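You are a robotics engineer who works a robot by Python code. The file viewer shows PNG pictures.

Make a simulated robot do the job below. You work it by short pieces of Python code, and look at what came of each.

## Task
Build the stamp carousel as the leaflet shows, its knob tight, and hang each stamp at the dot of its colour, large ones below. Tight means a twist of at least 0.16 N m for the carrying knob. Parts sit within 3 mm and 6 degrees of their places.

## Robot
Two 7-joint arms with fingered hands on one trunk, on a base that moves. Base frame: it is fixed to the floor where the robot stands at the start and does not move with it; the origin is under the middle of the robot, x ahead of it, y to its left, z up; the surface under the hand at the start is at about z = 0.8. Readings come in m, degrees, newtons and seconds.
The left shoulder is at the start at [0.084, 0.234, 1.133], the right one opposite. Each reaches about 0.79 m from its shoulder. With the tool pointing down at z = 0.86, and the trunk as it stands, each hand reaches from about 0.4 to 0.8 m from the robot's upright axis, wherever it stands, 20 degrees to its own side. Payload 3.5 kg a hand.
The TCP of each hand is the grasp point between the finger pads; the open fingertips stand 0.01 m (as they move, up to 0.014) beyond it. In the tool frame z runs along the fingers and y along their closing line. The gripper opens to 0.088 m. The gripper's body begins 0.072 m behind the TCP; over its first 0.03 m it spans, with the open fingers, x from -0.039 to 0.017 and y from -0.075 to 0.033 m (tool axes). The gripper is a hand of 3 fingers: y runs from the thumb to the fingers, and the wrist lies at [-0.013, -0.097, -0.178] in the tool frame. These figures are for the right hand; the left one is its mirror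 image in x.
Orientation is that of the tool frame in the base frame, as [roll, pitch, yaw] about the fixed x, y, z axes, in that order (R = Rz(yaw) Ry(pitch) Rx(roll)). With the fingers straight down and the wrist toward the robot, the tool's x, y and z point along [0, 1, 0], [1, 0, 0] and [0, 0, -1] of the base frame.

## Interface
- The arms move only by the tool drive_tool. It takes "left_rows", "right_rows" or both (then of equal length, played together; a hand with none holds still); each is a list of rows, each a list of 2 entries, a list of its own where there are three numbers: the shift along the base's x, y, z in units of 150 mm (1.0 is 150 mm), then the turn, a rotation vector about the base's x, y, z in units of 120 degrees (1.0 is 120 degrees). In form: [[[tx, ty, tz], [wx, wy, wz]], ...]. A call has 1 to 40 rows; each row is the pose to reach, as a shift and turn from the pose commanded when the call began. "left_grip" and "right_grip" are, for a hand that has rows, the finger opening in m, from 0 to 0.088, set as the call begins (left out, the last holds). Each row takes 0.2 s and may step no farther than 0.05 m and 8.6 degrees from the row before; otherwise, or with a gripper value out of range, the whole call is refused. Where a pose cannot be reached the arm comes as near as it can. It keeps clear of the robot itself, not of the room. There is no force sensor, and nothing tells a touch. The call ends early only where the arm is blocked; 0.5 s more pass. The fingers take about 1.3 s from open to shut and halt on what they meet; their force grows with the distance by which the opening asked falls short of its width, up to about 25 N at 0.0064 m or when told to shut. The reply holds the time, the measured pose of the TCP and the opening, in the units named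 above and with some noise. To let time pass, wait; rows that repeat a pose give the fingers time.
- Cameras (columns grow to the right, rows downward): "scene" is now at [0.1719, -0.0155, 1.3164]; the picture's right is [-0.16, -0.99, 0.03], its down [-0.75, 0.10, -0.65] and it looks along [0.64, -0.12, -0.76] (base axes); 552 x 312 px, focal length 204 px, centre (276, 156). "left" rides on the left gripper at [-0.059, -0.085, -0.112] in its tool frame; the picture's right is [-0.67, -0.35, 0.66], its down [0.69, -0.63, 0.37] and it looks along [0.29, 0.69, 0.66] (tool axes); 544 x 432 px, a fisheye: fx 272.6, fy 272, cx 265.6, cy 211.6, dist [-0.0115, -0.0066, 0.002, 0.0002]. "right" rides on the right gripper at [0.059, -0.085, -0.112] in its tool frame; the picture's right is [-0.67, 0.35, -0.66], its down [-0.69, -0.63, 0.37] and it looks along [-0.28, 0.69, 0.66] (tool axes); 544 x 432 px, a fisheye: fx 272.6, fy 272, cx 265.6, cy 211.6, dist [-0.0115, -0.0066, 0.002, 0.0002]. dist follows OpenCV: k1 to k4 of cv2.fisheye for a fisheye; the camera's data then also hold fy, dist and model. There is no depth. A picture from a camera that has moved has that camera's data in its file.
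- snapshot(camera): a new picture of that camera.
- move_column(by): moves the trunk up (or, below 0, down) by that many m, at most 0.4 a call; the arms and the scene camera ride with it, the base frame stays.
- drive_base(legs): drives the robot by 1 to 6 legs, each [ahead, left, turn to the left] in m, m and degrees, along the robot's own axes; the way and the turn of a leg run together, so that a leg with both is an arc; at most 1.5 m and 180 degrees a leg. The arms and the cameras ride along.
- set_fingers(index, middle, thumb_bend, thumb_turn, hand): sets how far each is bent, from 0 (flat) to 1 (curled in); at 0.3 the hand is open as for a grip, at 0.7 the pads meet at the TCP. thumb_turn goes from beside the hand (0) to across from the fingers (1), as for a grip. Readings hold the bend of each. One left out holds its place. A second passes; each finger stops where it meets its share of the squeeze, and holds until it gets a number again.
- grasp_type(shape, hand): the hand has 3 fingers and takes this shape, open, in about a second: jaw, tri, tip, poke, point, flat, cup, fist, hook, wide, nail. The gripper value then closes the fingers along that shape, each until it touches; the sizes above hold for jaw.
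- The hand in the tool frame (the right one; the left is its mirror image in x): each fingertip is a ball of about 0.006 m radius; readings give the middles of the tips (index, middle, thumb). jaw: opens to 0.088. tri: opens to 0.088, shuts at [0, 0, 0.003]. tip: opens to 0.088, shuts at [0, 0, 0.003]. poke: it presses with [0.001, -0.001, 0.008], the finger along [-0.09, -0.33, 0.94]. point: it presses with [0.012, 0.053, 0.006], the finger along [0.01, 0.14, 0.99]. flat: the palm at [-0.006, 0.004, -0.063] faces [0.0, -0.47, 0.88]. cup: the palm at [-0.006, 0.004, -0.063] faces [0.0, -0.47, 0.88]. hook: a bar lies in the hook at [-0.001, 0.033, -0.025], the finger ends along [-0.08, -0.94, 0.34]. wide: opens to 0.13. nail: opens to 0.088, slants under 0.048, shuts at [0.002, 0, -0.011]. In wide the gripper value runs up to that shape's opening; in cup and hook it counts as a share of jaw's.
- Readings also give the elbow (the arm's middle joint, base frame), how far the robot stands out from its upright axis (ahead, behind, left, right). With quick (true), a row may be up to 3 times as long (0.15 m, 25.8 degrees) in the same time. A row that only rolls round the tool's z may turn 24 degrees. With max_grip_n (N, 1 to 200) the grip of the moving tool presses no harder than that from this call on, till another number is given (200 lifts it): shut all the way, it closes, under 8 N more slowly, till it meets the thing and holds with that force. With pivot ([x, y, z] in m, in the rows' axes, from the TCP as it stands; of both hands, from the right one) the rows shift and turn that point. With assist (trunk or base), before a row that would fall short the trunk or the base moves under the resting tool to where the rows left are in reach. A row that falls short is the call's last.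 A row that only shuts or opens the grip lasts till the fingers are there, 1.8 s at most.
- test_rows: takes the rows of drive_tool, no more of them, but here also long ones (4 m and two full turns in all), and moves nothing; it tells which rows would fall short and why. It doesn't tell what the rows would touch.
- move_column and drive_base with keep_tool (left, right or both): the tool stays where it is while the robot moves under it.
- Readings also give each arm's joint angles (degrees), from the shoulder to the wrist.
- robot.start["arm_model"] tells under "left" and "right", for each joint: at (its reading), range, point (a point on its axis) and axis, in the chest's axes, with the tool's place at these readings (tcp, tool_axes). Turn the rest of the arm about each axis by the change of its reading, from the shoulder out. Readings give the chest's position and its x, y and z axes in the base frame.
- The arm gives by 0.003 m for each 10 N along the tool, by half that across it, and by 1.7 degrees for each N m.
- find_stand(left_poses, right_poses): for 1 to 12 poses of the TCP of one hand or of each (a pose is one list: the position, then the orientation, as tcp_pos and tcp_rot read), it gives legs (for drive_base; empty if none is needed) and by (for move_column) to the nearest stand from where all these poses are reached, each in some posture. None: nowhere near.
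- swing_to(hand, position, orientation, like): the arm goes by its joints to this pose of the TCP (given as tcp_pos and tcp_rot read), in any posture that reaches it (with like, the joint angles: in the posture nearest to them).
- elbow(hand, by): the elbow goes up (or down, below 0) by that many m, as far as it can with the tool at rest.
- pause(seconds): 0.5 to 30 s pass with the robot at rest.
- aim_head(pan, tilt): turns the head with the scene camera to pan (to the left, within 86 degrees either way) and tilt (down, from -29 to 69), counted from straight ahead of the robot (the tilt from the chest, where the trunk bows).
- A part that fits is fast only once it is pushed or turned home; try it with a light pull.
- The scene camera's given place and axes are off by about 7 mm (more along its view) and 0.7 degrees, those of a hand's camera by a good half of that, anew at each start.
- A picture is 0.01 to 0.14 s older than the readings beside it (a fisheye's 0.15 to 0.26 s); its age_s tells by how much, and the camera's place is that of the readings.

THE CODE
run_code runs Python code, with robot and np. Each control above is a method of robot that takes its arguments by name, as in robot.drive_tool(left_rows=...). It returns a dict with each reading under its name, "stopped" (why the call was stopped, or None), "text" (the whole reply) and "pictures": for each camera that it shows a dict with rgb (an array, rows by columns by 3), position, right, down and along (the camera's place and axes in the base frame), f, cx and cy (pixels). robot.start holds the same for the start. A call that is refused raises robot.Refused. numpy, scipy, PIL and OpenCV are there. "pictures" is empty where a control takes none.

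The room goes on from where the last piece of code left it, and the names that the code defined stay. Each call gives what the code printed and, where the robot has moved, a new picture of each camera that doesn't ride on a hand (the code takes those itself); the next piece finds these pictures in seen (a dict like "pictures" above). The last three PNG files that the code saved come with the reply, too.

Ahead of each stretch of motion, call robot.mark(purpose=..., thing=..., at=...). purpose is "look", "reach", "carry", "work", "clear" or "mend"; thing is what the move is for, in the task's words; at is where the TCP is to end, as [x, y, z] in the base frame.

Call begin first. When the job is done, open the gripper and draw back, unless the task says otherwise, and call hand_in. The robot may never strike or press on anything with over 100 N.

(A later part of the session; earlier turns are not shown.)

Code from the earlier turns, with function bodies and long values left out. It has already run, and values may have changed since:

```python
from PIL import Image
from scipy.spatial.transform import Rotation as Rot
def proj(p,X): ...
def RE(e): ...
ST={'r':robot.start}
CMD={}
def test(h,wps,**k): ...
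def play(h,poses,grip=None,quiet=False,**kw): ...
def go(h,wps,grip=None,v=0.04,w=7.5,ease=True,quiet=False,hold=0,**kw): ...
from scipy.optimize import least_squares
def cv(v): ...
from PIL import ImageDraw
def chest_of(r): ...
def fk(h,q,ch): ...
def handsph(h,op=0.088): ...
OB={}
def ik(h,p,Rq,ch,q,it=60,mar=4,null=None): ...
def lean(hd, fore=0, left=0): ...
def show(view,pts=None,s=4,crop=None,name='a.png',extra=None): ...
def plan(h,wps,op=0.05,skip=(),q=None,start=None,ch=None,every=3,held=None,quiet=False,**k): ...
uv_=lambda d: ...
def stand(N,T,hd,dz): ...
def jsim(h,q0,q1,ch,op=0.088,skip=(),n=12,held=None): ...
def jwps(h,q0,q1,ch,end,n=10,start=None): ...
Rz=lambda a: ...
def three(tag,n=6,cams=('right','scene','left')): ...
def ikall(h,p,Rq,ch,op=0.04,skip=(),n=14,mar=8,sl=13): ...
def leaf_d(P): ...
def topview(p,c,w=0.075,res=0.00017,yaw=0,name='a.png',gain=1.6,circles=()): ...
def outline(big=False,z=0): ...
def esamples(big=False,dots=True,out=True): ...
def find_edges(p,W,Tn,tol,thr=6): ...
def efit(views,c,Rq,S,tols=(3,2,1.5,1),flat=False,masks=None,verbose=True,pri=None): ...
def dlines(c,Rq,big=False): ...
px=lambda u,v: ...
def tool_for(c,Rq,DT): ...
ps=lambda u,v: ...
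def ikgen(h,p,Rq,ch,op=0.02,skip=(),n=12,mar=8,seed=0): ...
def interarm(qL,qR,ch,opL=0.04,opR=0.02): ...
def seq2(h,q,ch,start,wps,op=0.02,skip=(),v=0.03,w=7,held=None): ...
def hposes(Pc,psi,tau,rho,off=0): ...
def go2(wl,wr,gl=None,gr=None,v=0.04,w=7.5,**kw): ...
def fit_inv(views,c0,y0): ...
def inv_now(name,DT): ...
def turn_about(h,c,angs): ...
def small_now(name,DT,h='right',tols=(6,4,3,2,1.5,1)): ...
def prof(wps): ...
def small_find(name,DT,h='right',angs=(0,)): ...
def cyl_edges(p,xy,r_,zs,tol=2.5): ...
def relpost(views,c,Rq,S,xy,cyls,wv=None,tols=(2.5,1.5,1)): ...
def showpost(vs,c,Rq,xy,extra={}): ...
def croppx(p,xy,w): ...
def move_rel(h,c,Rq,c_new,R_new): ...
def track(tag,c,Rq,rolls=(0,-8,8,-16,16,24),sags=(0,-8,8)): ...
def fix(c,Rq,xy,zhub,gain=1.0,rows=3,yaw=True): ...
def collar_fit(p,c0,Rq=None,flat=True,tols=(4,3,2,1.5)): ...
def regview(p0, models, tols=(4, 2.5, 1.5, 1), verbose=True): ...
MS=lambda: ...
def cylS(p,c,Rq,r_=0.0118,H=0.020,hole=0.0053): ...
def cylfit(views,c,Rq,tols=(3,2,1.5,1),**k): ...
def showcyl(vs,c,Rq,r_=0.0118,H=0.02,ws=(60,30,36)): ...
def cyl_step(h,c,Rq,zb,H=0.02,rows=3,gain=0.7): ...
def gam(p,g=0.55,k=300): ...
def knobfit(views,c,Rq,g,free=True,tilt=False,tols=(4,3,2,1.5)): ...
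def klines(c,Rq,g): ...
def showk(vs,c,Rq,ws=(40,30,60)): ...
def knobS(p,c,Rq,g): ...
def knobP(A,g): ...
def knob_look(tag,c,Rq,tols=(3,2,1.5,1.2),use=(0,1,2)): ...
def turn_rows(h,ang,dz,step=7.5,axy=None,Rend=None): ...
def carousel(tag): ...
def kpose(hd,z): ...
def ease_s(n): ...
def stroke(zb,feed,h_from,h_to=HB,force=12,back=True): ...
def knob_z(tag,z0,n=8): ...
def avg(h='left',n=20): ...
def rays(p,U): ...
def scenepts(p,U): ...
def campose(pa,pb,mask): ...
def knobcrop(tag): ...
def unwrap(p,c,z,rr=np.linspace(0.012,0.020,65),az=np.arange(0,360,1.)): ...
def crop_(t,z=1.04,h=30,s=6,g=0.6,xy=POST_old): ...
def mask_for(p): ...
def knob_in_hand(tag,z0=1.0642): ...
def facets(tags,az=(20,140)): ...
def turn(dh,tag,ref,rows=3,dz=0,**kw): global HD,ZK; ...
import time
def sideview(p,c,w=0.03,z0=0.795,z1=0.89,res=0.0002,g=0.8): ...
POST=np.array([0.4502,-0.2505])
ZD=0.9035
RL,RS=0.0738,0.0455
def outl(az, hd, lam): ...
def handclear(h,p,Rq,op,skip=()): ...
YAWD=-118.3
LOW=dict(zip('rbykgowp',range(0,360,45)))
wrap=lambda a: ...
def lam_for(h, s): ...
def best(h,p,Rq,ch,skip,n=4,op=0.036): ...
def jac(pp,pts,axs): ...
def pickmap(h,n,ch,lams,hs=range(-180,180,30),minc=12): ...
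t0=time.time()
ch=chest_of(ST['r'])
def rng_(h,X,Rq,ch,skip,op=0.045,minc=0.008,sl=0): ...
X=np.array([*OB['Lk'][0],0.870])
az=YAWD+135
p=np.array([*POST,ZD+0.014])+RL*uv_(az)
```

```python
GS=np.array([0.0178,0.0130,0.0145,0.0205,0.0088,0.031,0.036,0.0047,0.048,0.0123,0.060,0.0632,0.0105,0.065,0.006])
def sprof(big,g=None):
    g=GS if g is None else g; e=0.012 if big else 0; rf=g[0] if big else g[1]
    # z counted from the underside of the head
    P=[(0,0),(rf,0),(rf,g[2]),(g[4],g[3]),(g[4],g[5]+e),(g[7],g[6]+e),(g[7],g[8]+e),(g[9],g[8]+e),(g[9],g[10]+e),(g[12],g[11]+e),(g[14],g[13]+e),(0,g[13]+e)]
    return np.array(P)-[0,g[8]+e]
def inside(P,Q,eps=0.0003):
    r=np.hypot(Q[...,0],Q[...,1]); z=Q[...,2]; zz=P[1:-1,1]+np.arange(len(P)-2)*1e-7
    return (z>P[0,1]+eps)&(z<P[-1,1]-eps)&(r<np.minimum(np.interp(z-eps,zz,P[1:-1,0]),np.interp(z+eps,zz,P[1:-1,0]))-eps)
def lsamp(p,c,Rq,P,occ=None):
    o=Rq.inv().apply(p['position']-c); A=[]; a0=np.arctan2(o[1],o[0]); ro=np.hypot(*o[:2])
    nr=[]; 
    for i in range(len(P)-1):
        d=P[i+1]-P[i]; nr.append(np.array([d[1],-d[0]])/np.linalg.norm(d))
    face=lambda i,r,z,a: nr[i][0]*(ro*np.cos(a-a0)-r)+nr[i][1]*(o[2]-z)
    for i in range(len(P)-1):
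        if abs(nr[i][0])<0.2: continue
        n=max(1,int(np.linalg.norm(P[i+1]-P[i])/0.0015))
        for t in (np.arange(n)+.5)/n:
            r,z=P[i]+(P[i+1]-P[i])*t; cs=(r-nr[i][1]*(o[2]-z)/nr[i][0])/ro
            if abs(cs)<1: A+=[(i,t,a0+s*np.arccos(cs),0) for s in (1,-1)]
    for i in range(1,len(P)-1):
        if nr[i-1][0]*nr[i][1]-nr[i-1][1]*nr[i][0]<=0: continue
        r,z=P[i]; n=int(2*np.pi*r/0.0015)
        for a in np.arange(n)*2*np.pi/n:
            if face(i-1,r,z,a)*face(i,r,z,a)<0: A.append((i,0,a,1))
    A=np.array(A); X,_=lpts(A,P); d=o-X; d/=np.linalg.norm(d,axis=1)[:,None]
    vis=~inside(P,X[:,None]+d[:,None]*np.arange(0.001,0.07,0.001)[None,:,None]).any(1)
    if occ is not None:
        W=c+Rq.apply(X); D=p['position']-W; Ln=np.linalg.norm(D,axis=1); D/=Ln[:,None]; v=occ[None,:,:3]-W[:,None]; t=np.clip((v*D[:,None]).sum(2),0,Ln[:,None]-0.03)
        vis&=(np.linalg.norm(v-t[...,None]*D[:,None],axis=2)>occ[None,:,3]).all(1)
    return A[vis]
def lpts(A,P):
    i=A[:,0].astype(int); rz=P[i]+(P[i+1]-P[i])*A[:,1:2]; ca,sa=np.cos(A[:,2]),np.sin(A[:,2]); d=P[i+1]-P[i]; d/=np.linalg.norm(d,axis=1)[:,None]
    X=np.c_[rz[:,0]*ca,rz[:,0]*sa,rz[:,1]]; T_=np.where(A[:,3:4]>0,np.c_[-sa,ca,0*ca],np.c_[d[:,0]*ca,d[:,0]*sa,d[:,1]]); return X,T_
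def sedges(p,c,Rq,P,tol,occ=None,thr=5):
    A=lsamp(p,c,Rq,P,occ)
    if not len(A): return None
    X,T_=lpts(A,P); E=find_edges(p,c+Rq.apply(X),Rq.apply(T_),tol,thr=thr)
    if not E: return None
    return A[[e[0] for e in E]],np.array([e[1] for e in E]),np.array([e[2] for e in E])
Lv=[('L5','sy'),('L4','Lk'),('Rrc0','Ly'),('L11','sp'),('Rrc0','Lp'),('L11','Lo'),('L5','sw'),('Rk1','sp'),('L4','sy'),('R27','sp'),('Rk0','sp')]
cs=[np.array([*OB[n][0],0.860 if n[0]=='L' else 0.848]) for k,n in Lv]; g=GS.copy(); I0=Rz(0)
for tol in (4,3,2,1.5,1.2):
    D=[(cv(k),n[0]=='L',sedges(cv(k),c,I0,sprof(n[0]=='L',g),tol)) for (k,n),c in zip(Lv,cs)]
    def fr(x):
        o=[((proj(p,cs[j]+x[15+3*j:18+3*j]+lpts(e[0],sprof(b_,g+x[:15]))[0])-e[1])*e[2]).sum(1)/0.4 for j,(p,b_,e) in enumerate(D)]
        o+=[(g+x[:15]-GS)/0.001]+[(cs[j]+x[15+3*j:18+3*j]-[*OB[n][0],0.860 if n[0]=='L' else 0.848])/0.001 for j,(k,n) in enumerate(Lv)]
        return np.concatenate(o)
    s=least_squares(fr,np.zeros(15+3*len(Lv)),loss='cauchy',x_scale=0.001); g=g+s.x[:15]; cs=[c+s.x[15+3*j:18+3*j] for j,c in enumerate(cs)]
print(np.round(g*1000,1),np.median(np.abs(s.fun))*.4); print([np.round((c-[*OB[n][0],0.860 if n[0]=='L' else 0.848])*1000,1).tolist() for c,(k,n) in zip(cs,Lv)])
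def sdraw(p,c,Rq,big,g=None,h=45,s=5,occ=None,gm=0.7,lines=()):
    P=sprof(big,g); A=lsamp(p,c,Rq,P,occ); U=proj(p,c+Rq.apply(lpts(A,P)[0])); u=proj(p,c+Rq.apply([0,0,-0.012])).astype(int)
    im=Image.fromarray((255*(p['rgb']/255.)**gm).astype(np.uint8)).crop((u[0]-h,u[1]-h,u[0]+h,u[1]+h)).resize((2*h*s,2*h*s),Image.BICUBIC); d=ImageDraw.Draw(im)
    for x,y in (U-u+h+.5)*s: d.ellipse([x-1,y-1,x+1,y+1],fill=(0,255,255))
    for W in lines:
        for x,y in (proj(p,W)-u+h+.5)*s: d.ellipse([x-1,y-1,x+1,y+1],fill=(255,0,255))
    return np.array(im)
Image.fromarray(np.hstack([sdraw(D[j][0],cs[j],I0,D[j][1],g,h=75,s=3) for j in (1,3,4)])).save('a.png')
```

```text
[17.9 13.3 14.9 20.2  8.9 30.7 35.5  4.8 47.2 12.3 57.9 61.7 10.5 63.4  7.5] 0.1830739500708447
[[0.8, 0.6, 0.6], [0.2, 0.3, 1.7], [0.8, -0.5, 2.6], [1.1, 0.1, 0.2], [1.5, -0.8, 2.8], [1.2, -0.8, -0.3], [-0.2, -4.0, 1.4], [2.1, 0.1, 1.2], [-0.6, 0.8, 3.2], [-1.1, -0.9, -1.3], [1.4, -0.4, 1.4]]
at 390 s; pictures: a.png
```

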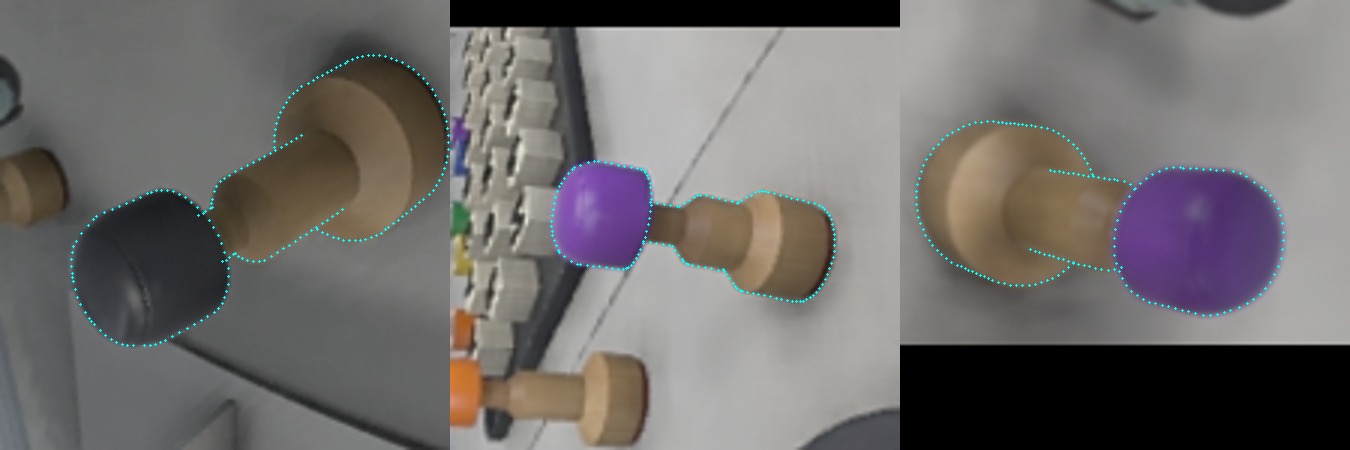

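```python
GS=g.copy()
ZH={'L':0.8610,'s':0.8490}   # underside of the head when standing
GRIP={'left':np.array([0.0012,-0.0005,0.003]),'right':np.array([-0.0012,-0.0005,0.003])}; GH=0.0065
def gpose(h,c,Rq): return np.array(c)+[0,0,GH]-Rq.apply(GRIP[h]),Rq     # c: centre of the head's underside
cK=np.array([0.9235,-0.0018,ZH['L']])
Rk=lean(-250,0,14); pk,_=gpose('left',cK,Rk)
p0,R0=CMD['left']
wps=[(p0+[0,0,0.03],R0),(np.array([0.62,-0.31,1.11]),lean(-185,0,3)),(np.array([0.80,-0.26,1.09]),lean(-210,0,8)),(np.array([0.90,-0.13,1.02]),lean(-235,0,12)),(pk+[0,-0.005,0.075],Rk),(pk,Rk)]
q,worst,fail=plan('left',wps,op=0.046,skip=('Lk',),every=4)
print(worst,fail)
test('left',wps)
```

```text
0 [ 0.452 -0.252  1.076]  [ 64  80 -53 118 130 -68 -12] elbz 1.25 [(7, 'knob', 0), (30, 'slL', 0)] arm (81, 'knob', 13) body 189
4 [ 0.493 -0.266  1.096]  [ 64  82 -51 109 142 -78 -22] elbz 1.25 [(20, 'knob', 0), (47, 'slL', 0)] arm (111, 'knob', 13) body 234
8 [ 0.548 -0.285  1.102]  [ 64  82 -51  97 154 -91 -33] elbz 1.26 [(61, 'knob', 0), (78, 'd_on', 0)] arm (128, 'leaf', 24) body 285
12 [ 0.604 -0.304  1.108]  [  66   79  -52   81  163 -108  -39] elbz 1.25 [(109, 'd_on', 0), (117, 'knob', 0)] arm (126, 'leaf', 24) body 295
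14 [ 0.632 -0.307  1.109] FAIL [  54   68  -25   74  163 -135  -23] elbz 1.20 [(69, 'leaf', 24), (127, 'd_on', 0)] arm (69, 'leaf', 24) body 286
15 [ 0.646 -0.303  1.107] FAIL [  56   75  -36   73  163 -124  -37] elbz 1.22 [(94, 'leaf', 24), (132, 'back', 16)] arm (94, 'leaf', 24) body 296
16 [ 0.66  -0.299  1.106] FAIL [  55   77  -36   70  163 -125  -41] elbz 1.22 [(95, 'leaf', 24), (113, 'back', 16)] arm (95, 'leaf', 24) body 299
17 [ 0.674 -0.295  1.104] FAIL [  54   78  -36   68  163 -126  -44] elbz 1.22 [(96, 'leaf', 24), (100, 'back', 16)] arm (96, 'leaf', 24) body 302
18 [ 0.688 -0.291  1.102] FAIL [  53   79  -36   67  163 -127  -47] elbz 1.22 [(89, 'back', 16), (96, 'leaf', 24)] arm (89, 'back', 16) body 304
19 [ 0.702 -0.287  1.101] FAIL [  52   80  -36   65  163 -129  -50] elbz 1.22 [(78, 'back', 16), (97, 'leaf', 24)] arm (78, 'back', 16) body 306
20 [ 0.717 -0.283  1.099] FAIL [  51   80  -36   63  163 -131  -52] elbz 1.22 [(68, 'back', 16), (97, 'leaf', 24)] arm (68, 'back', 16) body 307
21 [ 0.731 -0.279  1.098] FAIL [  51   80  -36   61  163 -134  -54] elbz 1.23 [(58, 'back', 16), (98, 'leaf', 24)] arm (58, 'back', 16) body 307
22 [ 0.745 -0.275  1.096] FAIL [  51   80  -36   58  163 -137  -56] elbz 1.23 [(50, 'back', 16), (98, 'leaf', 24)] arm (50, 'back', 16) body 307
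23 [ 0.759 -0.271  1.095] FAIL [  52   80  -36   56  163 -140  -58] elbz 1.23 [(42, 'back', 16), (99, 'leaf', 24)] arm (42, 'back', 16) body 306
24 [ 0.773 -0.267  1.093] FAIL [  53   80  -36   54  163 -143  -59] elbz 1.23 [(37, 'back', 16), (100, 'leaf', 24)] arm (37, 'back', 16) body 305
25 [ 0.787 -0.264  1.091] FAIL [  59   69  -32   44  163 -163  -51] elbz 1.21 [(40, 'back', 16), (83, 'leaf', 24)] arm (40, 'back', 16) body 283
26 [ 0.801 -0.259  1.089] FAIL [  79   57  -60    3  163 -163  -78] elbz 1.25 [(15, 'back', 16), (117, 'leaf', 24)] arm (15, 'back', 16) body 243
27 [ 0.809 -0.248  1.084] FAIL [  78   58  -61    3  163 -163  -82] elbz 1.24 [(10, 'back', 16), (112, 'leaf', 24)] arm (10, 'back', 16) body 245
28 [ 0.817 -0.237  1.078] FAIL [  77   58  -63    3  163 -163  -86] elbz 1.24 [(6, 'back', 16), (108, 'leaf', 24)] arm (6, 'back', 16) body 247
29 [ 0.826 -0.227  1.072] FAIL [  76   59  -65    3  163 -163  -90] elbz 1.23 [(3, 'back', 16), (103, 'leaf', 24)] arm (3, 'back', 16) body 250
30 [ 0.834 -0.216  1.066] FAIL [  75   60  -67    3  163 -163  -94] elbz 1.23 [(-1, 'back', 16), (99, 'leaf', 24)] arm (-1, 'back', 16) body 252
31 [ 0.842 -0.205  1.06 ] FAIL [  74   60  -68    3  163 -163  -97] elbz 1.22 [(-5, 'back', 16), (94, 'leaf', 24)] arm (-5, 'back', 16) body 254
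32 [ 0.85  -0.194  1.055] FAIL [  72   61  -70    3  163 -163 -101] elbz 1.22 [(-8, 'back', 17), (90, 'leaf', 24)] arm (-8, 'back', 17) body 257
33 [ 0.859 -0.184  1.049] FAIL [  71   62  -72    3  163 -163 -105] elbz 1.21 [(-14, 'back', 17), (86, 'leaf', 24)] arm (-14, 'back', 17) body 259
34 [ 0.867 -0.173  1.043] FAIL [  70   62  -73    3  163 -163 -108] elbz 1.21 [(-19, 'back', 17), (82, 'leaf', 24)] arm (-19, 'back', 17) body 261
35 [ 0.875 -0.162  1.037] FAIL [  69   63  -75    3  163 -163 -112] elbz 1.21 [(-24, 'back', 17), (79, 'leaf', 24)] arm (-24, 'back', 17) body 263
36 [ 0.884 -0.151  1.032] FAIL [  69   64  -78    3  163 -163 -116] elbz 1.21 [(-31, 'back', 17), (83, 'leaf', 24)] arm (-31, 'back', 17) body 266
37 [ 0.892 -0.141  1.026] FAIL [  68   65  -79    3  163 -163 -119] elbz 1.21 [(-34, 'back', 17), (80, 'leaf', 24)] arm (-34, 'back', 17) body 268
38 [ 0.9  -0.13  1.02] FAIL [  67   65  -79    3  163 -163 -122] elbz 1.20 [(-37, 'back', 17), (76, 'leaf', 24)] arm (-37, 'back', 17) body 270
39 [ 0.902 -0.117  1.012] FAIL [  65   66  -79    3  163 -163 -123] elbz 1.20 [(-38, 'back', 17), (71, 'leaf', 24)] arm (-38, 'back', 17) body 271
40 [ 0.905 -0.105  1.005] FAIL [  62   66  -75    3  163 -163 -116] elbz 1.19 [(-30, 'back', 17), (63, 'leaf', 24)] arm (-30, 'back', 17) body 273
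41 [ 0.907 -0.092  0.997] FAIL [  60   66  -73    3  163 -163 -121] elbz 1.18 [(-32, 'back', 17), (57, 'leaf', 24)] arm (-32, 'back', 17) body 274
42 [ 0.91 -0.08  0.99] FAIL [  58   66  -76    3  162 -163 -129] elbz 1.18 [(-38, 'back', 17), (51, 'leaf', 24)] arm (-38, 'back', 17) body 276
43 [ 0.912 -0.067  0.982] FAIL [  56   66  -76    3  158 -159 -135] elbz 1.17 [(-40, 'back', 17), (45, 'leaf', 24)] arm (-40, 'back', 17) body 277
44 [ 0.914 -0.055  0.975] FAIL [  54   67  -76    3  155 -155 -140] elbz 1.17 [(-41, 'back', 17), (39, 'leaf', 24)] arm (-41, 'back', 17) body 279
45 [ 0.917 -0.042  0.967] FAIL [  52   67  -76    3  152 -151 -146] elbz 1.16 [(-41, 'back', 17), (33, 'leaf', 24)] arm (-41, 'back', 17) body 280
46 [ 0.919 -0.03   0.96 ] FAIL [  50   67  -75    3  149 -147 -150] elbz 1.16 [(-42, 'back', 17), (28, 'leaf', 24)] arm (-42, 'back', 17) body 282
47 [ 0.922 -0.017  0.952] FAIL [  48   67  -74    3  146 -144 -155] elbz 1.15 [(-42, 'back', 17), (22, 'leaf', 24)] arm (-42, 'back', 17) body 283
48 [ 0.924 -0.006  0.944] FAIL [  46   67  -73    3  143 -141 -159] elbz 1.14 [(-41, 'back', 17), (16, 'leaf', 24)] arm (-41, 'back', 17) body 284
49 [ 0.924 -0.005  0.93 ] FAIL [  44   66  -71    3  140 -138 -160] elbz 1.14 [(-38, 'back', 17), (8, 'leaf', 24)] arm (-38, 'back', 17) body 282
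50 [ 0.924 -0.004  0.915] FAIL [  43   65  -69    3  137 -135 -161] elbz 1.13 [(-34, 'back', 17), (1, 'leaf', 24)] arm (-34, 'back', 17) body 279
51 [ 0.924 -0.003  0.9  ] FAIL [  41   63  -67    3  134 -132 -163] elbz 1.12 [(-29, 'back', 17), (-7, 'leaf', 24)] arm (-29, 'back', 17) body 277
52 [ 0.924 -0.002  0.885] FAIL [  40   62  -65    3  131 -129 -164] elbz 1.11 [(-25, 'back', 17), (-14, 'leaf', 24)] arm (-25, 'back', 17) body 274
53 [ 0.924 -0.001  0.871] FAIL [  39   61  -62    3  128 -126 -165] elbz 1.11 [(-20, 'back', 17), (-20, 'leaf', 24)] arm (-20, 'back', 17) body 272
(-42, 'back', 17) True
left hand would fall short: row 7, 8, 9, 10, 11, 12, 13, 14, 15, 16, 17, 18, 19, 20, 21, 22 (row 7: joint 5 at its end (1 is at the shoulder); short by 0.025 m and 4.0 degrees; another posture of the arm reaches the last pose; with assist the robot looks for a place from which the rows are in reach)
left fingertips at the last pose, as now bent (base frame): [[0.918, 0.027, 0.869], [0.904, 0.023, 0.865], [0.934, -0.029, 0.868]]
at 390 s; pictures: scene
```

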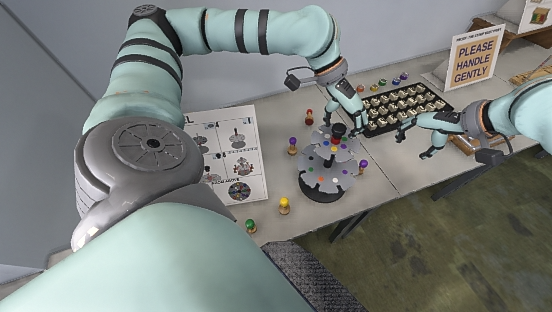

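```python
q0=np.array(ST['r']['left_joint angles'])
Rk=lean(-255,0,14); pk,_=gpose('left',cK,Rk); pre=pk+[0,0,0.07]
for X in (pk,pre):
    res=ikall('left',X,Rk,ch,0.046,['Lk'],n=6,sl=0,mar=5)
    print([(int(a*1000),np.round(b).astype(int).tolist(),round(fk('left',b,ch)[2][3][2],2)) for a,b,c in sorted(res,key=lambda x:x[1][2])][::2])
q1,ok=ik('left',pre,Rk,ch,[40,100,-85,80,135,-95,-140]); print(ok,np.round(q1))
qa,ok=ik('left',p0+[0.01,0,0.045],R0,ch,q0); print(ok,np.round(qa))
jsim('left',qa,q1,ch,0.046,['Lk'])
```

```text
[(52, [32, 97, -80, 78, 129, -94, -146], np.float64(1.25)), (47, [20, 96, -65, 78, 128, -98, -144], np.float64(1.24)), (41, [9, 94, -49, 78, 126, -103, -141], np.float64(1.23)), (33, [-1, 91, -34, 77, 124, -110, -138], np.float64(1.21)), (19, [-8, 85, -20, 77, 121, -119, -134], np.float64(1.19)), (-1, [-11, 78, -7, 76, 119, -131, -128], np.float64(1.16)), (-24, [-12, 71, 3, 76, 118, -144, -122], np.float64(1.12)), (-44, [-10, 64, 11, 76, 120, -159, -114], np.float64(1.1))]
[(54, [88, 105, -136, 85, 133, -96, -147], np.float64(1.31)), (54, [75, 106, -121, 85, 133, -98, -146], np.float64(1.3)), (54, [61, 107, -106, 86, 133, -99, -145], np.float64(1.3)), (54, [48, 107, -92, 86, 134, -100, -144], np.float64(1.3)), (54, [34, 107, -77, 86, 134, -102, -143], np.float64(1.29)), (54, [27, 107, -70, 86, 134, -102, -143], np.float64(1.29)), (54, [20, 106, -62, 85, 134, -103, -143], np.float64(1.29)), (54, [14, 106, -55, 85, 134, -104, -142], np.float64(1.29)), (54, [7, 106, -48, 85, 134, -105, -141], np.float64(1.29)), (54, [1, 105, -40, 84, 134, -106, -141], np.float64(1.28)), (54, [-6, 104, -33, 84, 134, -108, -140], np.float64(1.28)), (54, [-11, 103, -25, 84, 134, -110, -138], np.float64(1.27)), (54, [-16, 101, -18, 83, 133, -114, -136], np.float64(1.26)),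 (54, [-20, 98, -11, 83, 132, -118, -134], np.float64(1.25)), (54, [-21, 94, -5, 83, 131, -124, -130], np.float64(1.24)), (54, [-22, 90, 0, 83, 131, -130, -127], np.float64(1.22)), (52, [-22, 87, 4, 83, 132, -137, -122], np.float64(1.21)), (43, [-21, 83, 8, 83, 133, -145, -118], np.float64(1.19)), (26, [-19, 78, 12, 83, 138, -159, -108], np.float64(1.17))]
True [  41.  107.  -85.   86.  134. -101. -144.]
True [ 66.  82. -52. 117. 136. -72. -12.]
0.00 [ 0.462 -0.252  1.106] [(30, 'knob', 0), (57, 'slL', 0)] 194
0.08 [ 0.502 -0.258  1.077] [(3, 'knob', 0), (27, 'slL', 0)] 225
0.17 [ 0.544 -0.259  1.05 ] [(20, 'd_on', 0), (30, 'knob', 6)] 257
0.25 [ 0.586 -0.255  1.024] [(31, 'd_on', 4), (65, 'knob', 7)] 272
0.33 [ 0.63  -0.245  1.001] [(60, 'leaf', 11), (61, 'd_on', 7)] 285
0.42 [ 0.673 -0.23   0.98 ] [(35, 'leaf', 12), (90, 'Lp', 1)] 299
0.50 [ 0.715 -0.21   0.963] [(27, 'leaf', 12), (105, 'Lp', 1)] 310
0.58 [ 0.756 -0.185  0.949] [(46, 'leaf', 13), (128, 'table', 1)] 320
0.67 [ 0.795 -0.155  0.938] [(58, 'leaf', 7), (118, 'table', 1)] 327
0.75 [ 0.831 -0.122  0.932] [(68, 'leaf', 7), (111, 'back', 17)] 328
0.83 [ 0.865 -0.085  0.93 ] [(76, 'leaf', 7), (88, 'back', 17)] 329
0.92 [ 0.896 -0.044  0.933] [(69, 'back', 17), (81, 'leaf', 7)] 329
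1.00 [ 0.924 -0.001  0.941] [(55, 'back', 17), (85, 'leaf', 7)] 329
at 390 s; pictures: none, as the robot has not moved
```

```python
st=(p0+[0.004,0,0.035],R0)
qa,ok=ik('left',st[0],R0,ch,q0)
W=jwps('left',qa,q1,ch,(pre,Rk),n=10,start=st)
zs=[1.098,1.095,1.088,1.075,1.058,1.04,1.015,0.99,0.963,pre[2]]
W=[(np.array([p[0],p[1]-0.02*np.sin(np.pi*(i+1)/10),z]),R_) for i,((p,R_),z) in enumerate(zip(W,zs))]
wps=[st]+W
q,worst,fail=plan('left',wps+[(pk,Rk)],op=0.046,skip=('Lk',),every=4); print(worst,fail)
test('left',wps+[(pk,Rk)]); print([np.round(R_.apply([0,0,-1]),2).tolist() for p,R_ in W])
```

```text
0 [ 0.454 -0.252  1.076]  [ 63  80 -53 117 130 -68 -12] elbz 1.25 [(6, 'knob', 0), (29, 'slL', 0)] arm (82, 'knob', 13) body 190
4 [ 0.493 -0.262  1.098]  [ 66  83 -52 113 137 -78 -19] elbz 1.26 [(19, 'knob', 0), (46, 'slL', 0)] arm (111, 'knob', 13) body 221
8 [ 0.552 -0.269  1.095]  [ 66  85 -52 108 142 -89 -30] elbz 1.27 [(54, 'knob', 3), (66, 'd_on', 0)] arm (130, 'knob', 13) body 265
12 [ 0.611 -0.265  1.088]  [ 64  88 -53 103 145 -98 -42] elbz 1.27 [(88, 'd_on', 1), (100, 'knob', 4)] arm (138, 'leaf', 17) body 282
16 [ 0.666 -0.249  1.073]  [  60   92  -53  100  147 -105  -54] elbz 1.28 [(59, 'leaf', 3), (121, 'd_on', 4)] arm (108, 'leaf', 13) body 297
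20 [ 0.718 -0.226  1.056]  [  56   96  -54   98  147 -109  -67] elbz 1.28 [(29, 'leaf', 6), (162, 'd_on', 7)] arm (85, 'leaf', 13) body 309
24 [ 0.765 -0.195  1.039]  [  51   99  -55   97  147 -112  -80] elbz 1.29 [(46, 'leaf', 7), (152, 'back', 17)] arm (81, 'leaf', 13) body 321
28 [ 0.807 -0.16   1.016]  [  45  103  -57   95  145 -111  -94] elbz 1.29 [(59, 'leaf', 10), (122, 'back', 17)] arm (80, 'leaf', 13) body 327
32 [ 0.844 -0.119  0.994]  [  39  105  -60   93  142 -109 -108] elbz 1.30 [(69, 'leaf', 10), (97, 'back', 17)] arm (82, 'leaf', 13) body 328
36 [ 0.878 -0.076  0.972]  [  34  107  -63   91  139 -107 -122] elbz 1.30 [(78, 'back', 17), (80, 'leaf', 10)] arm (78, 'back', 17) body 328
40 [ 0.908 -0.029  0.951]  [  29  107  -67   88  136 -104 -136] elbz 1.30 [(62, 'back', 17), (86, 'leaf', 7)] arm (62, 'back', 17) body 329
44 [ 0.924 -0.001  0.915]  [  25  103  -69   83  132 -100 -143] elbz 1.27 [(55, 'back', 17), (77, 'leaf', 29)] arm (55, 'back', 17) body 333
47 [ 0.924 -0.001  0.871]  [  24   97  -70   78  128  -96 -145] elbz 1.24 [(49, 'leaf', 28), (55, 'back', 17)] arm (49, 'leaf', 28) body 335
(6, 'knob', 0) False
every row is in reach
left fingertips at the last pose, as now bent (base frame): [[0.921, 0.027, 0.869], [0.907, 0.025, 0.865], [0.931, -0.03, 0.868]]
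[[-0.11, 0.05, 0.99], [-0.2, 0.09, 0.98], [-0.28, 0.12, 0.95], [-0.33, 0.14, 0.93], [-0.36, 0.15, 0.92], [-0.37, 0.15, 0.92], [-0.36, 0.13, 0.92], [-0.33, 0.09, 0.94], [-0.29, 0.02, 0.96], [-0.23, -0.06, 0.97]]
at 390 s; pictures: scene
```

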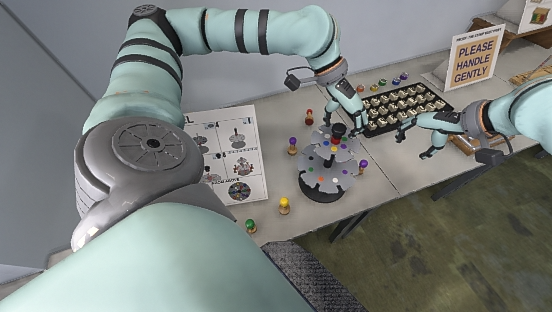

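```python
W=[(p+[0.006*np.sin(np.pi*(i+1)/10),-0.013*np.sin(np.pi*(i+1)/10),0],R_) for i,(p,R_) in enumerate(W)]
robot.mark(purpose='clear',thing='knob',at=list(st[0]))
play('left',[(p0+[0,0,0.012],R0),(p0+[0.001,0,0.028],R0)],quiet=True)
robot.mark(purpose='reach',thing='large black stamp',at=list(pk))
W[-1]=(pk+[0,0,0.055],Rk)
r=go('left',[(p0+[0.015,-0.002,0.038],R0)]+W,grip=0.046,v=0.035,w=7,hold=1)
def sfit(views,c,Rq,big,tilt=False,tols=(4,2.5,1.5,1.2),occ=None,pri=None,verbose=True):
    P=sprof(big); c=np.array(c,float)
    for tol in tols:
        D=[(p,sedges(p,c,Rq,P,tol,occ)) for p in views]; D=[(p,lpts(e[0],P)[0],e[1],e[2]) for p,e in D if e is not None]
        def fr(x):
            R2=Rot.from_rotvec([x[3],x[4],0])*Rq; o=[((proj(p,c+x[:3]+R2.apply(X))-U)*Nn).sum(1)/0.4 for p,X,U,Nn in D]+[R2.apply([0,0,1])[:2]/(0.1 if tilt else 1e-5)]
            if pri: o.append(pri(c+x[:3],R2))
            return np.concatenate(o)
        s=least_squares(fr,np.zeros(5),loss='soft_l1',x_scale=[.001]*3+[.02]*2); c=c+s.x[:3]; Rq=Rot.from_rotvec([s.x[3],s.x[4],0])*Rq
    if verbose: print('  stamp',np.round(c,4),'tilt',np.round(np.degrees(np.arcsin(Rq.apply([0,0,1])[:2])),1),'n',len(s.fun),'inl',int((np.abs(s.fun)<2).sum()),'med %.2f'%(np.median(np.abs(s.fun))*.4))
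    return c,Rq
def occ_of(h,grow=0.001):
    r=ST['r']; s=handsph(h,r[h+'_opening'])[:17]; t=np.array(r[h+'_fingertips']); s[:3,:3]=t
    # fill the gaps along the fingers
    ex=[(s[i]*(1-u)+s[i+3]*u) for i in range(9) for u in (0.25,0.5,0.75)]; s=np.vstack([s,ex])
    return np.c_[np.array(r[h+'_tcp_pos'])+RE(r[h+'_tcp_rot']).apply(s[:,:3]),s[:,3]+grow]
pl=three('Lk0',8,('left',))[0]
c,_=sfit([pl],cK,I0,True,occ=occ_of('left'),tols=(6,4,2.5,1.5,1.2))
c2,_=sfit([pl],c,I0,True,occ=occ_of('left'),tols=(1.5,1.2),pri=lambda c,R_:np.array([(c[2]-ZH['L'])/0.00005]))
show(pl,{},2,None,'a.png'); Image.fromarray(sdraw(pl,c,I0,True,occ=occ_of('left'),h=60)).save('b.png')
```

```text
left t 396.1 [0.9226, -0.0017, 0.9259] [-179.8, 13.7, -165.0] open 0.0458 J [19.9, 104.0, -63.3, 84.0, 132.4, -100.9, -143.4] elb [0.7929, 0.0887, 1.2833]
  err mm [-1.2 -0.5  0.2] deg 0.36
  stamp [ 0.9216 -0.0032  0.8604] tilt [0. 0.] n 129 inl 111 med 0.23
  stamp [ 0.9217 -0.0034  0.861 ] tilt [-0. -0.] n 130 inl 109 med 0.23
at 396 s; pictures: scene, a.png, b.png
```

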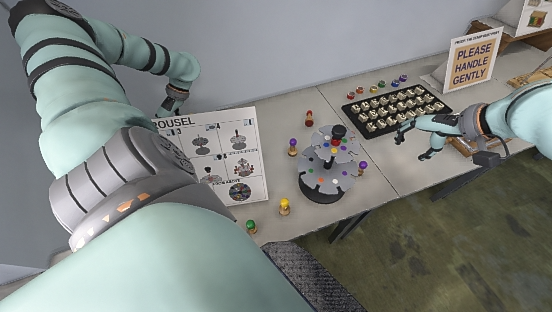

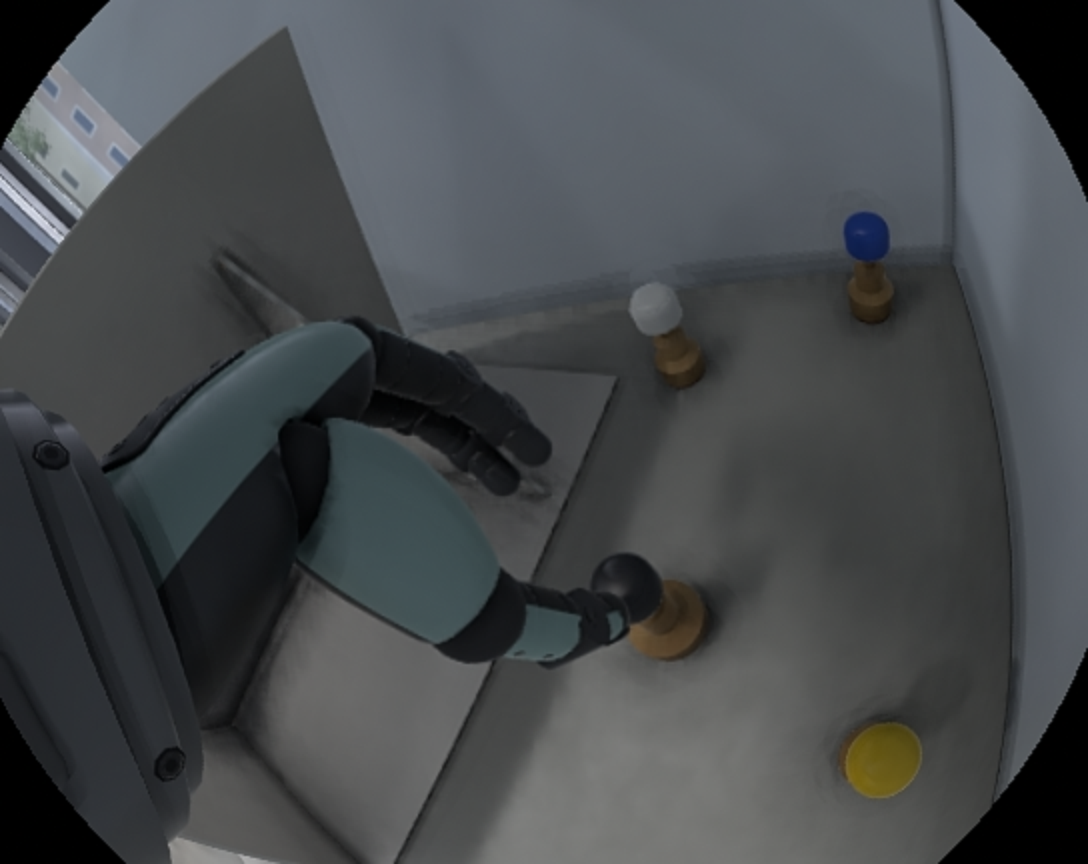

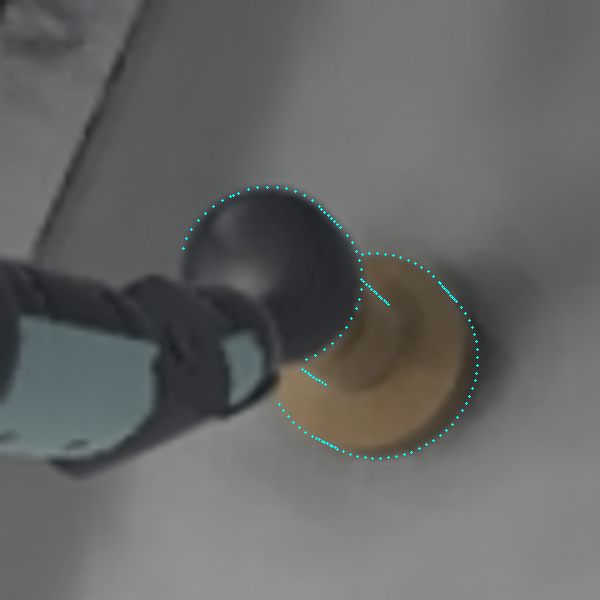

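```python
def off(h): return CMD[h][0]-np.array(ST['r'][h+'_tcp_pos'])
def inhand(h,tag,big,c_t=None,R_t=None,n=8,draw='b.png',verbose=True,tols=(4,2.5,1.5,1.2),lines=()):
    # pose of the held stamp in the tool frame, by this hand's camera
    r=ST['r']; p=three(tag,n,(h,))[0]; Rt=RE(r[h+'_tcp_rot']); pt=np.array(r[h+'_tcp_pos'])
    if c_t is None: c=pt+Rt.apply(GRIP[h])-[0,0,GH]; Rq=I0
    else: c=pt+Rt.apply(c_t); Rq=Rt*R_t
    c0=c.copy(); oc=occ_of(h)
    c,Rq=sfit([p],c,Rq,big,tilt=True,occ=oc,tols=tols,verbose=False,pri=lambda c_,R_:(c_-c0)/0.002)
    ct=Rt.inv().apply(c-pt); gc=Rt.inv().apply(c+GH*Rq.apply([0,0,1])-pt)
    if verbose: print('  held: underside',np.round(c,4),'tilt',np.round(np.degrees(np.arcsin(Rq.apply([0,0,1])[:2])),1),'grip centre in tool',np.round(gc*1000,1),'tips',r[h+'_fingertips'],r[h+'_opening'])
    if draw: Image.fromarray(sdraw(p,c,Rq,big,occ=oc,h=60,lines=lines)).save(draw)
    return ct,Rt.inv()*Rq,c,Rq,p
for n in ('sy','sw','sb'):
    cc,_=sfit([pl],[*OB[n][0],ZH['s']],I0,False,tols=(6,4,2.5,1.5),pri=lambda c,R_:np.array([(c[2]-ZH['s'])/0.0005])); print(n,np.round((cc[:2]-OB[n][0])*1000,1))
cK=c2+off('left')*[1,1,0]; pk,_=gpose('left',cK,Rk)
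go('left',[(pk,Rk)],v=0.025,quiet=True)
r=play('left',[CMD['left']],grip=0.0,max_grip_n=8)
H={}; H['left']=inhand('left','Lk1',True)
```

```text
stamp [ 0.9901 -0.0913  0.8526] tilt [0. 0.] n 110 inl 99 med 0.17
sy [-1.3 -0.6]
  stamp [0.9696 0.133  0.8514] tilt [ 0. -0.] n 144 inl 135 med 0.21
sw [-1.4 -4.4]
  stamp [1.0891 0.1213 0.8486] tilt [ 0. -0.] n 156 inl 152 med 0.27
sb [-0.3 -0.1]
left t 398.8 [0.9226, -0.0023, 0.8719] [-179.8, 13.7, -165.0] open 0.0193 J [18.7, 95.6, -63.8, 77.8, 127.3, -97.7, -144.0] elb [0.7953, 0.0781, 1.2402]
  err mm [-0.6  0.   1.2] deg 0.36
  held: underside [ 0.9235 -0.0047  0.8611] tilt [-0.8 -0.3] grip centre in tool [ 0.9 -2.5  4.2] tips [[-0.0051, 0.0156, 0.0025], [0.0098, 0.0118, 0.0028], [0.0006, -0.0191, 0.0019]] 0.0193
at 399 s; pictures: scene, b.png
```

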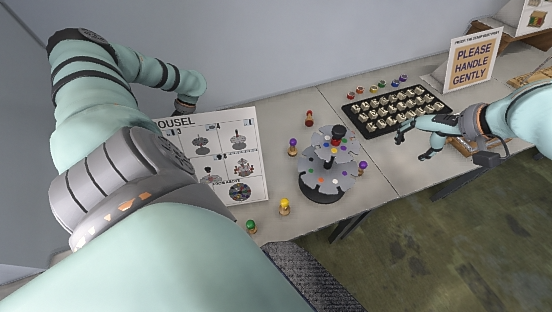

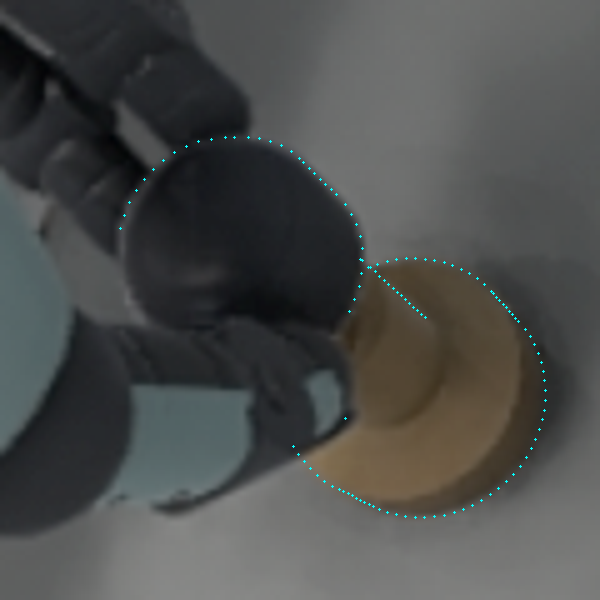

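```python
OB.pop('Lk'); OB['sw']=(np.array([0.970,0.134]),0.014,0.8,0.867)
def pm(h,n,ch,lf,hs,fo=0):
    X=np.array([*OB[n][0],0.870 if n[0]=='L' else 0.858]); o=[]
    for hd in hs:
        res=ikall(h,X,lean(hd,fo,lf),ch,0.045,[n],n=3,sl=0,mar=6)
        res=[r_ for r_ in res if r_[1][6]>-100]
        if res and res[0][0]>0.004: o.append((hd,int(res[0][0]*1000),int(res[0][1][6]),'%d%%'%(100*np.mean([r_[0]>0.004 for r_ in res]))))
    return o
t0=time.time()
for st_ in ((0.14,0.0,-25,0.11),(0.14,0.05,-25,0.05)):
    chB=stand(*st_); print(st_)
    for n in ('Ly','Lg','Lw','Lb','sg','sr'): print(' ',n,pm('left',n,chB,14 if n[0]=='L' else 0,range(-130,60,20)))
    for n in ('Lo','Lp','sp'): print(' ',n,pm('right',n,chB,-14 if n[0]=='L' else 0,range(-70,120,20)))
    for al in (-20,0,15):
        print('  Lr',al,rng_('right',np.array([0.689,-0.461,0.816]),lean(39.5,0,-al),chB,['Lr1','Lr2','table']))
print(time.time()-t0)
```

```text
(0.14, 0.0, -25, 0.11)
  Ly [(-130, 20, -45, '100%'), (-110, 23, -10, '100%'), (-90, 28, 21, '100%'), (-70, 32, 67, '100%'), (-50, 40, 69, '100%'), (-30, 45, 134, '100%'), (-10, 29, 155, '86%'), (10, 19, 164, '26%')]
  Lg [(-130, 11, -27, '100%'), (-110, 12, -68, '100%'), (-90, 13, -19, '100%'), (-50, 28, 148, '100%'), (-30, 38, 51, '100%'), (-10, 37, 95, '100%'), (50, 11, 159, '83%')]
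  Lw [(-130, 11, -42, '100%'), (-110, 16, -40, '100%'), (-90, 18, -34, '100%'), (-70, 26, -19, '100%'), (10, 29, 115, '100%'), (30, 25, 144, '93%'), (50, 25, 165, '85%')]
  Lb []
  sg [(-130, 6, -82, '100%'), (-90, 7, 74, '100%'), (-70, 17, 72, '100%'), (-50, 28, 102, '100%'), (-30, 39, 156, '100%'), (10, 15, 161, '100%'), (30, 4, 125, '46%')]
  sr [(-10, 26, 142, '100%'), (10, 15, 110, '100%'), (30, 10, 129, '100%'), (50, 13, 166, '100%')]
  Lo [(-70, 11, 166, '100%'), (-50, 13, 153, '100%'), (-30, 34, 116, '100%'), (-10, 58, 47, '100%'), (10, 58, 16, '100%'), (30, 51, -33, '100%'), (50, 47, -14, '100%'), (70, 46, -57, '100%'), (90, 48, -65, '100%'), (110, 49, -45, '100%')]
  Lp [(50, 18, -20, '78%')]
  sp [(-50, 16, 92, '100%'), (-30, 28, 137, '100%'), (-10, 16, 114, '100%'), (10, 5, 62, '100%')]
  Lr -20 None
  Lr 0 None
  Lr 15 None
(0.14, 0.05, -25, 0.05)
  Ly [(-130, 20, -25, '100%'), (-110, 23, -4, '100%'), (-90, 28, 55, '100%'), (-70, 32, 49, '100%')]
  Lg [(-130, 11, -60, '30%'), (-110, 12, -72, '19%'), (-90, 9, -66, '9%')]
  Lw [(-130, 6, -81, '5%')]
  Lb []
  sg [(-130, 6, -65, '59%')]
  sr []
  Lo [(-70, 11, 163, '100%'), (-50, 13, 142, '100%'), (-30, 34, 109, '100%'), (-10, 58, 70, '100%'), (10, 58, -4, '100%'), (30, 51, -41, '100%'), (50, 47, -47, '100%'), (70, 46, -50, '100%'), (90, 48, -57, '100%'), (110, 49, -35, '100%')]
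  Lp [(50, 18, -4, '80%'), (70, 51, -32, '64%'), (90, 39, -51, '46%')]
  sp [(10, 5, 35, '100%')]
  Lr -20 (41, 'Lo', [84, 37, -109, 49, 153, -23, -69], '20/20', [0.99, 1.13])
  Lr 0 None
  Lr 15 None
18.053529739379883
at 399 s; pictures: none, as the robot has not moved
```

```python
def relR(h,az,rel):   # rel>0: toward the camera-inward tangential grip, for either hand
    sg=1 if h=='left' else -1; lam=np.interp(rel,[-90,-60,60,90],[22,18,16,14]); return outl(az,az+180+sg*rel,lam)
def placemap(h,ch,azs,rels):
    for az in azs:
        o=[]
        for rel in rels:
            p=np.array([*POST,ZD+0.014])+RL*uv_(az); res=ikall(h,p,relR(h,az,rel),ch,0.036,['D','d_on'],n=3,sl=9,mar=8); res=[r_ for r_ in res if r_[1][6]>-100]
            if res and res[0][0]>0.01: o.append((rel,int(res[0][0]*1000),int(res[0][1][3]),int(res[0][1][6]),'%d%%'%(100*np.mean([r_[0]>0.004 for r_ in res]))))
        print('   ',h[0],az,o)
t0=time.time()
for st_ in ((0.03,0.05,-22,0.11),):
    chB=stand(*st_); print(st_)
    for n in ('Ly','Lg','Lw','Lb','sg','sr'): print(' ',n,pm('left',n,chB,14 if n[0]=='L' else 0,range(-110,60,20)))
    for n in ('Lo','sp'): print(' ',n,pm('right',n,chB,-14 if n[0]=='L' else 0,range(-70,120,20)))
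    placemap('left',chB,range(-13,220,30),(90,60,30,0,-45,-90))
    placemap('right',chB,range(107,340,30),(90,60,30,0,-45,-90))
print(time.time()-t0)
```

```text
(0.03, 0.05, -22, 0.11)
  Ly [(-110, 23, -25, '100%'), (-90, 28, -13, '100%'), (-70, 32, 56, '100%'), (-50, 40, 84, '96%'), (-30, 45, 118, '91%'), (-10, 46, 112, '89%'), (10, 48, 155, '66%'), (30, 15, 165, '40%')]
  Lg [(-110, 12, -32, '100%'), (-90, 13, -43, '100%'), (-70, 19, -53, '100%'), (-50, 28, 160, '79%'), (-30, 38, 157, '66%'), (-10, 37, 151, '95%'), (10, 25, 135, '100%'), (30, 15, 160, '86%'), (50, 11, 166, '63%')]
  Lw [(-110, 16, -64, '100%'), (-90, 18, -29, '68%'), (-70, 26, -5, '33%'), (-30, 24, 156, '24%'), (-10, 32, 61, '31%'), (10, 29, 91, '38%'), (30, 25, 124, '100%'), (50, 25, 164, '84%')]
  Lb []
  sg [(-90, 8, -8, '100%'), (-70, 17, 6, '100%'), (-50, 28, 26, '100%'), (-30, 40, 66, '100%'), (-10, 28, 67, '100%'), (10, 15, 164, '100%'), (30, 4, 122, '61%')]
  sr [(-70, 9, -24, '15%'), (-30, 16, 132, '17%'), (-10, 26, 144, '31%'), (10, 15, 82, '47%'), (30, 10, 128, '85%'), (50, 13, 150, '100%')]
  Lo [(-70, 11, 151, '100%'), (-50, 13, 133, '100%'), (-30, 34, 103, '100%'), (-10, 58, 17, '100%'), (10, 58, -21, '100%'), (30, 51, -42, '100%')]
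  sp [(-50, 16, 142, '100%'), (-30, 28, 115, '100%'), (-10, 16, 84, '100%'), (10, 5, 61, '100%')]
    l -13 []
    l 17 [(90, 43, 62, 7, '100%')]
    l 47 [(90, 60, 88, 127, '96%'), (60, 52, 81, 22, '100%'), (30, 35, 66, -41, '100%')]
    l 77 [(90, 60, 99, 145, '85%'), (60, 52, 102, 84, '86%'), (30, 46, 97, 36, '96%'), (0, 48, 86, -32, '90%'), (-45, 47, 62, -81, '100%')]
    l 107 [(90, 60, 93, 163, '57%'), (60, 52, 105, 163, '75%'), (30, 46, 109, 91, '80%'), (0, 48, 107, 81, '92%'), (-45, 47, 94, -40, '94%'), (-90, 60, 78, -79, '100%')]
    l 137 [(60, 23, 88, 164, '50%'), (30, 46, 100, 160, '64%'), (0, 48, 107, 131, '80%'), (-45, 47, 106, 15, '88%'), (-90, 60, 96, -29, '94%')]
    l 167 [(0, 48, 87, 162, '83%'), (-45, 47, 100, 109, '86%'), (-90, 60, 98, 44, '88%')]
    l 197 [(-45, 47, 74, 127, '100%'), (-90, 60, 85, 76, '94%')]
    r 107 [(-45, 47, 112, 139, '94%'), (-90, 60, 117, 91, '91%')]
    r 137 [(0, 48, 119, 156, '66%'), (-45, 47, 127, 67, '100%'), (-90, 60, 124, 54, '100%')]
    r 167 [(60, 37, 119, 160, '36%'), (30, 46, 128, 157, '80%'), (0, 48, 131, 135, '100%'), (-45, 47, 125, 7, '100%')]
    r 197 [(90, 60, 122, 162, '66%'), (60, 52, 128, 117, '100%'), (30, 46, 128, 78, '100%'), (0, 48, 124, 89, '100%'), (-90, 60, 99, -72, '100%')]
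    r 227 [(90, 60, 122, 144, '100%'), (60, 52, 119, 59, '100%'), (30, 46, 112, 162, '100%'), (-45, 47, 83, -67, '100%')]
    r 257 [(90, 60, 109, 114, '100%'), (60, 52, 98, 9, '100%'), (30, 46, 85, -50, '100%'), (0, 48, 68, -63, '100%')]
    r 287 [(90, 60, 88, 3, '100%'), (60, 52, 69, -37, '100%'), (30, 46, 44, -39, '100%')]
    r 317 [(90, 60, 59, -14, '100%')]
19.262611389160156
at 399 s; pictures: none, as the robot has not moved
```

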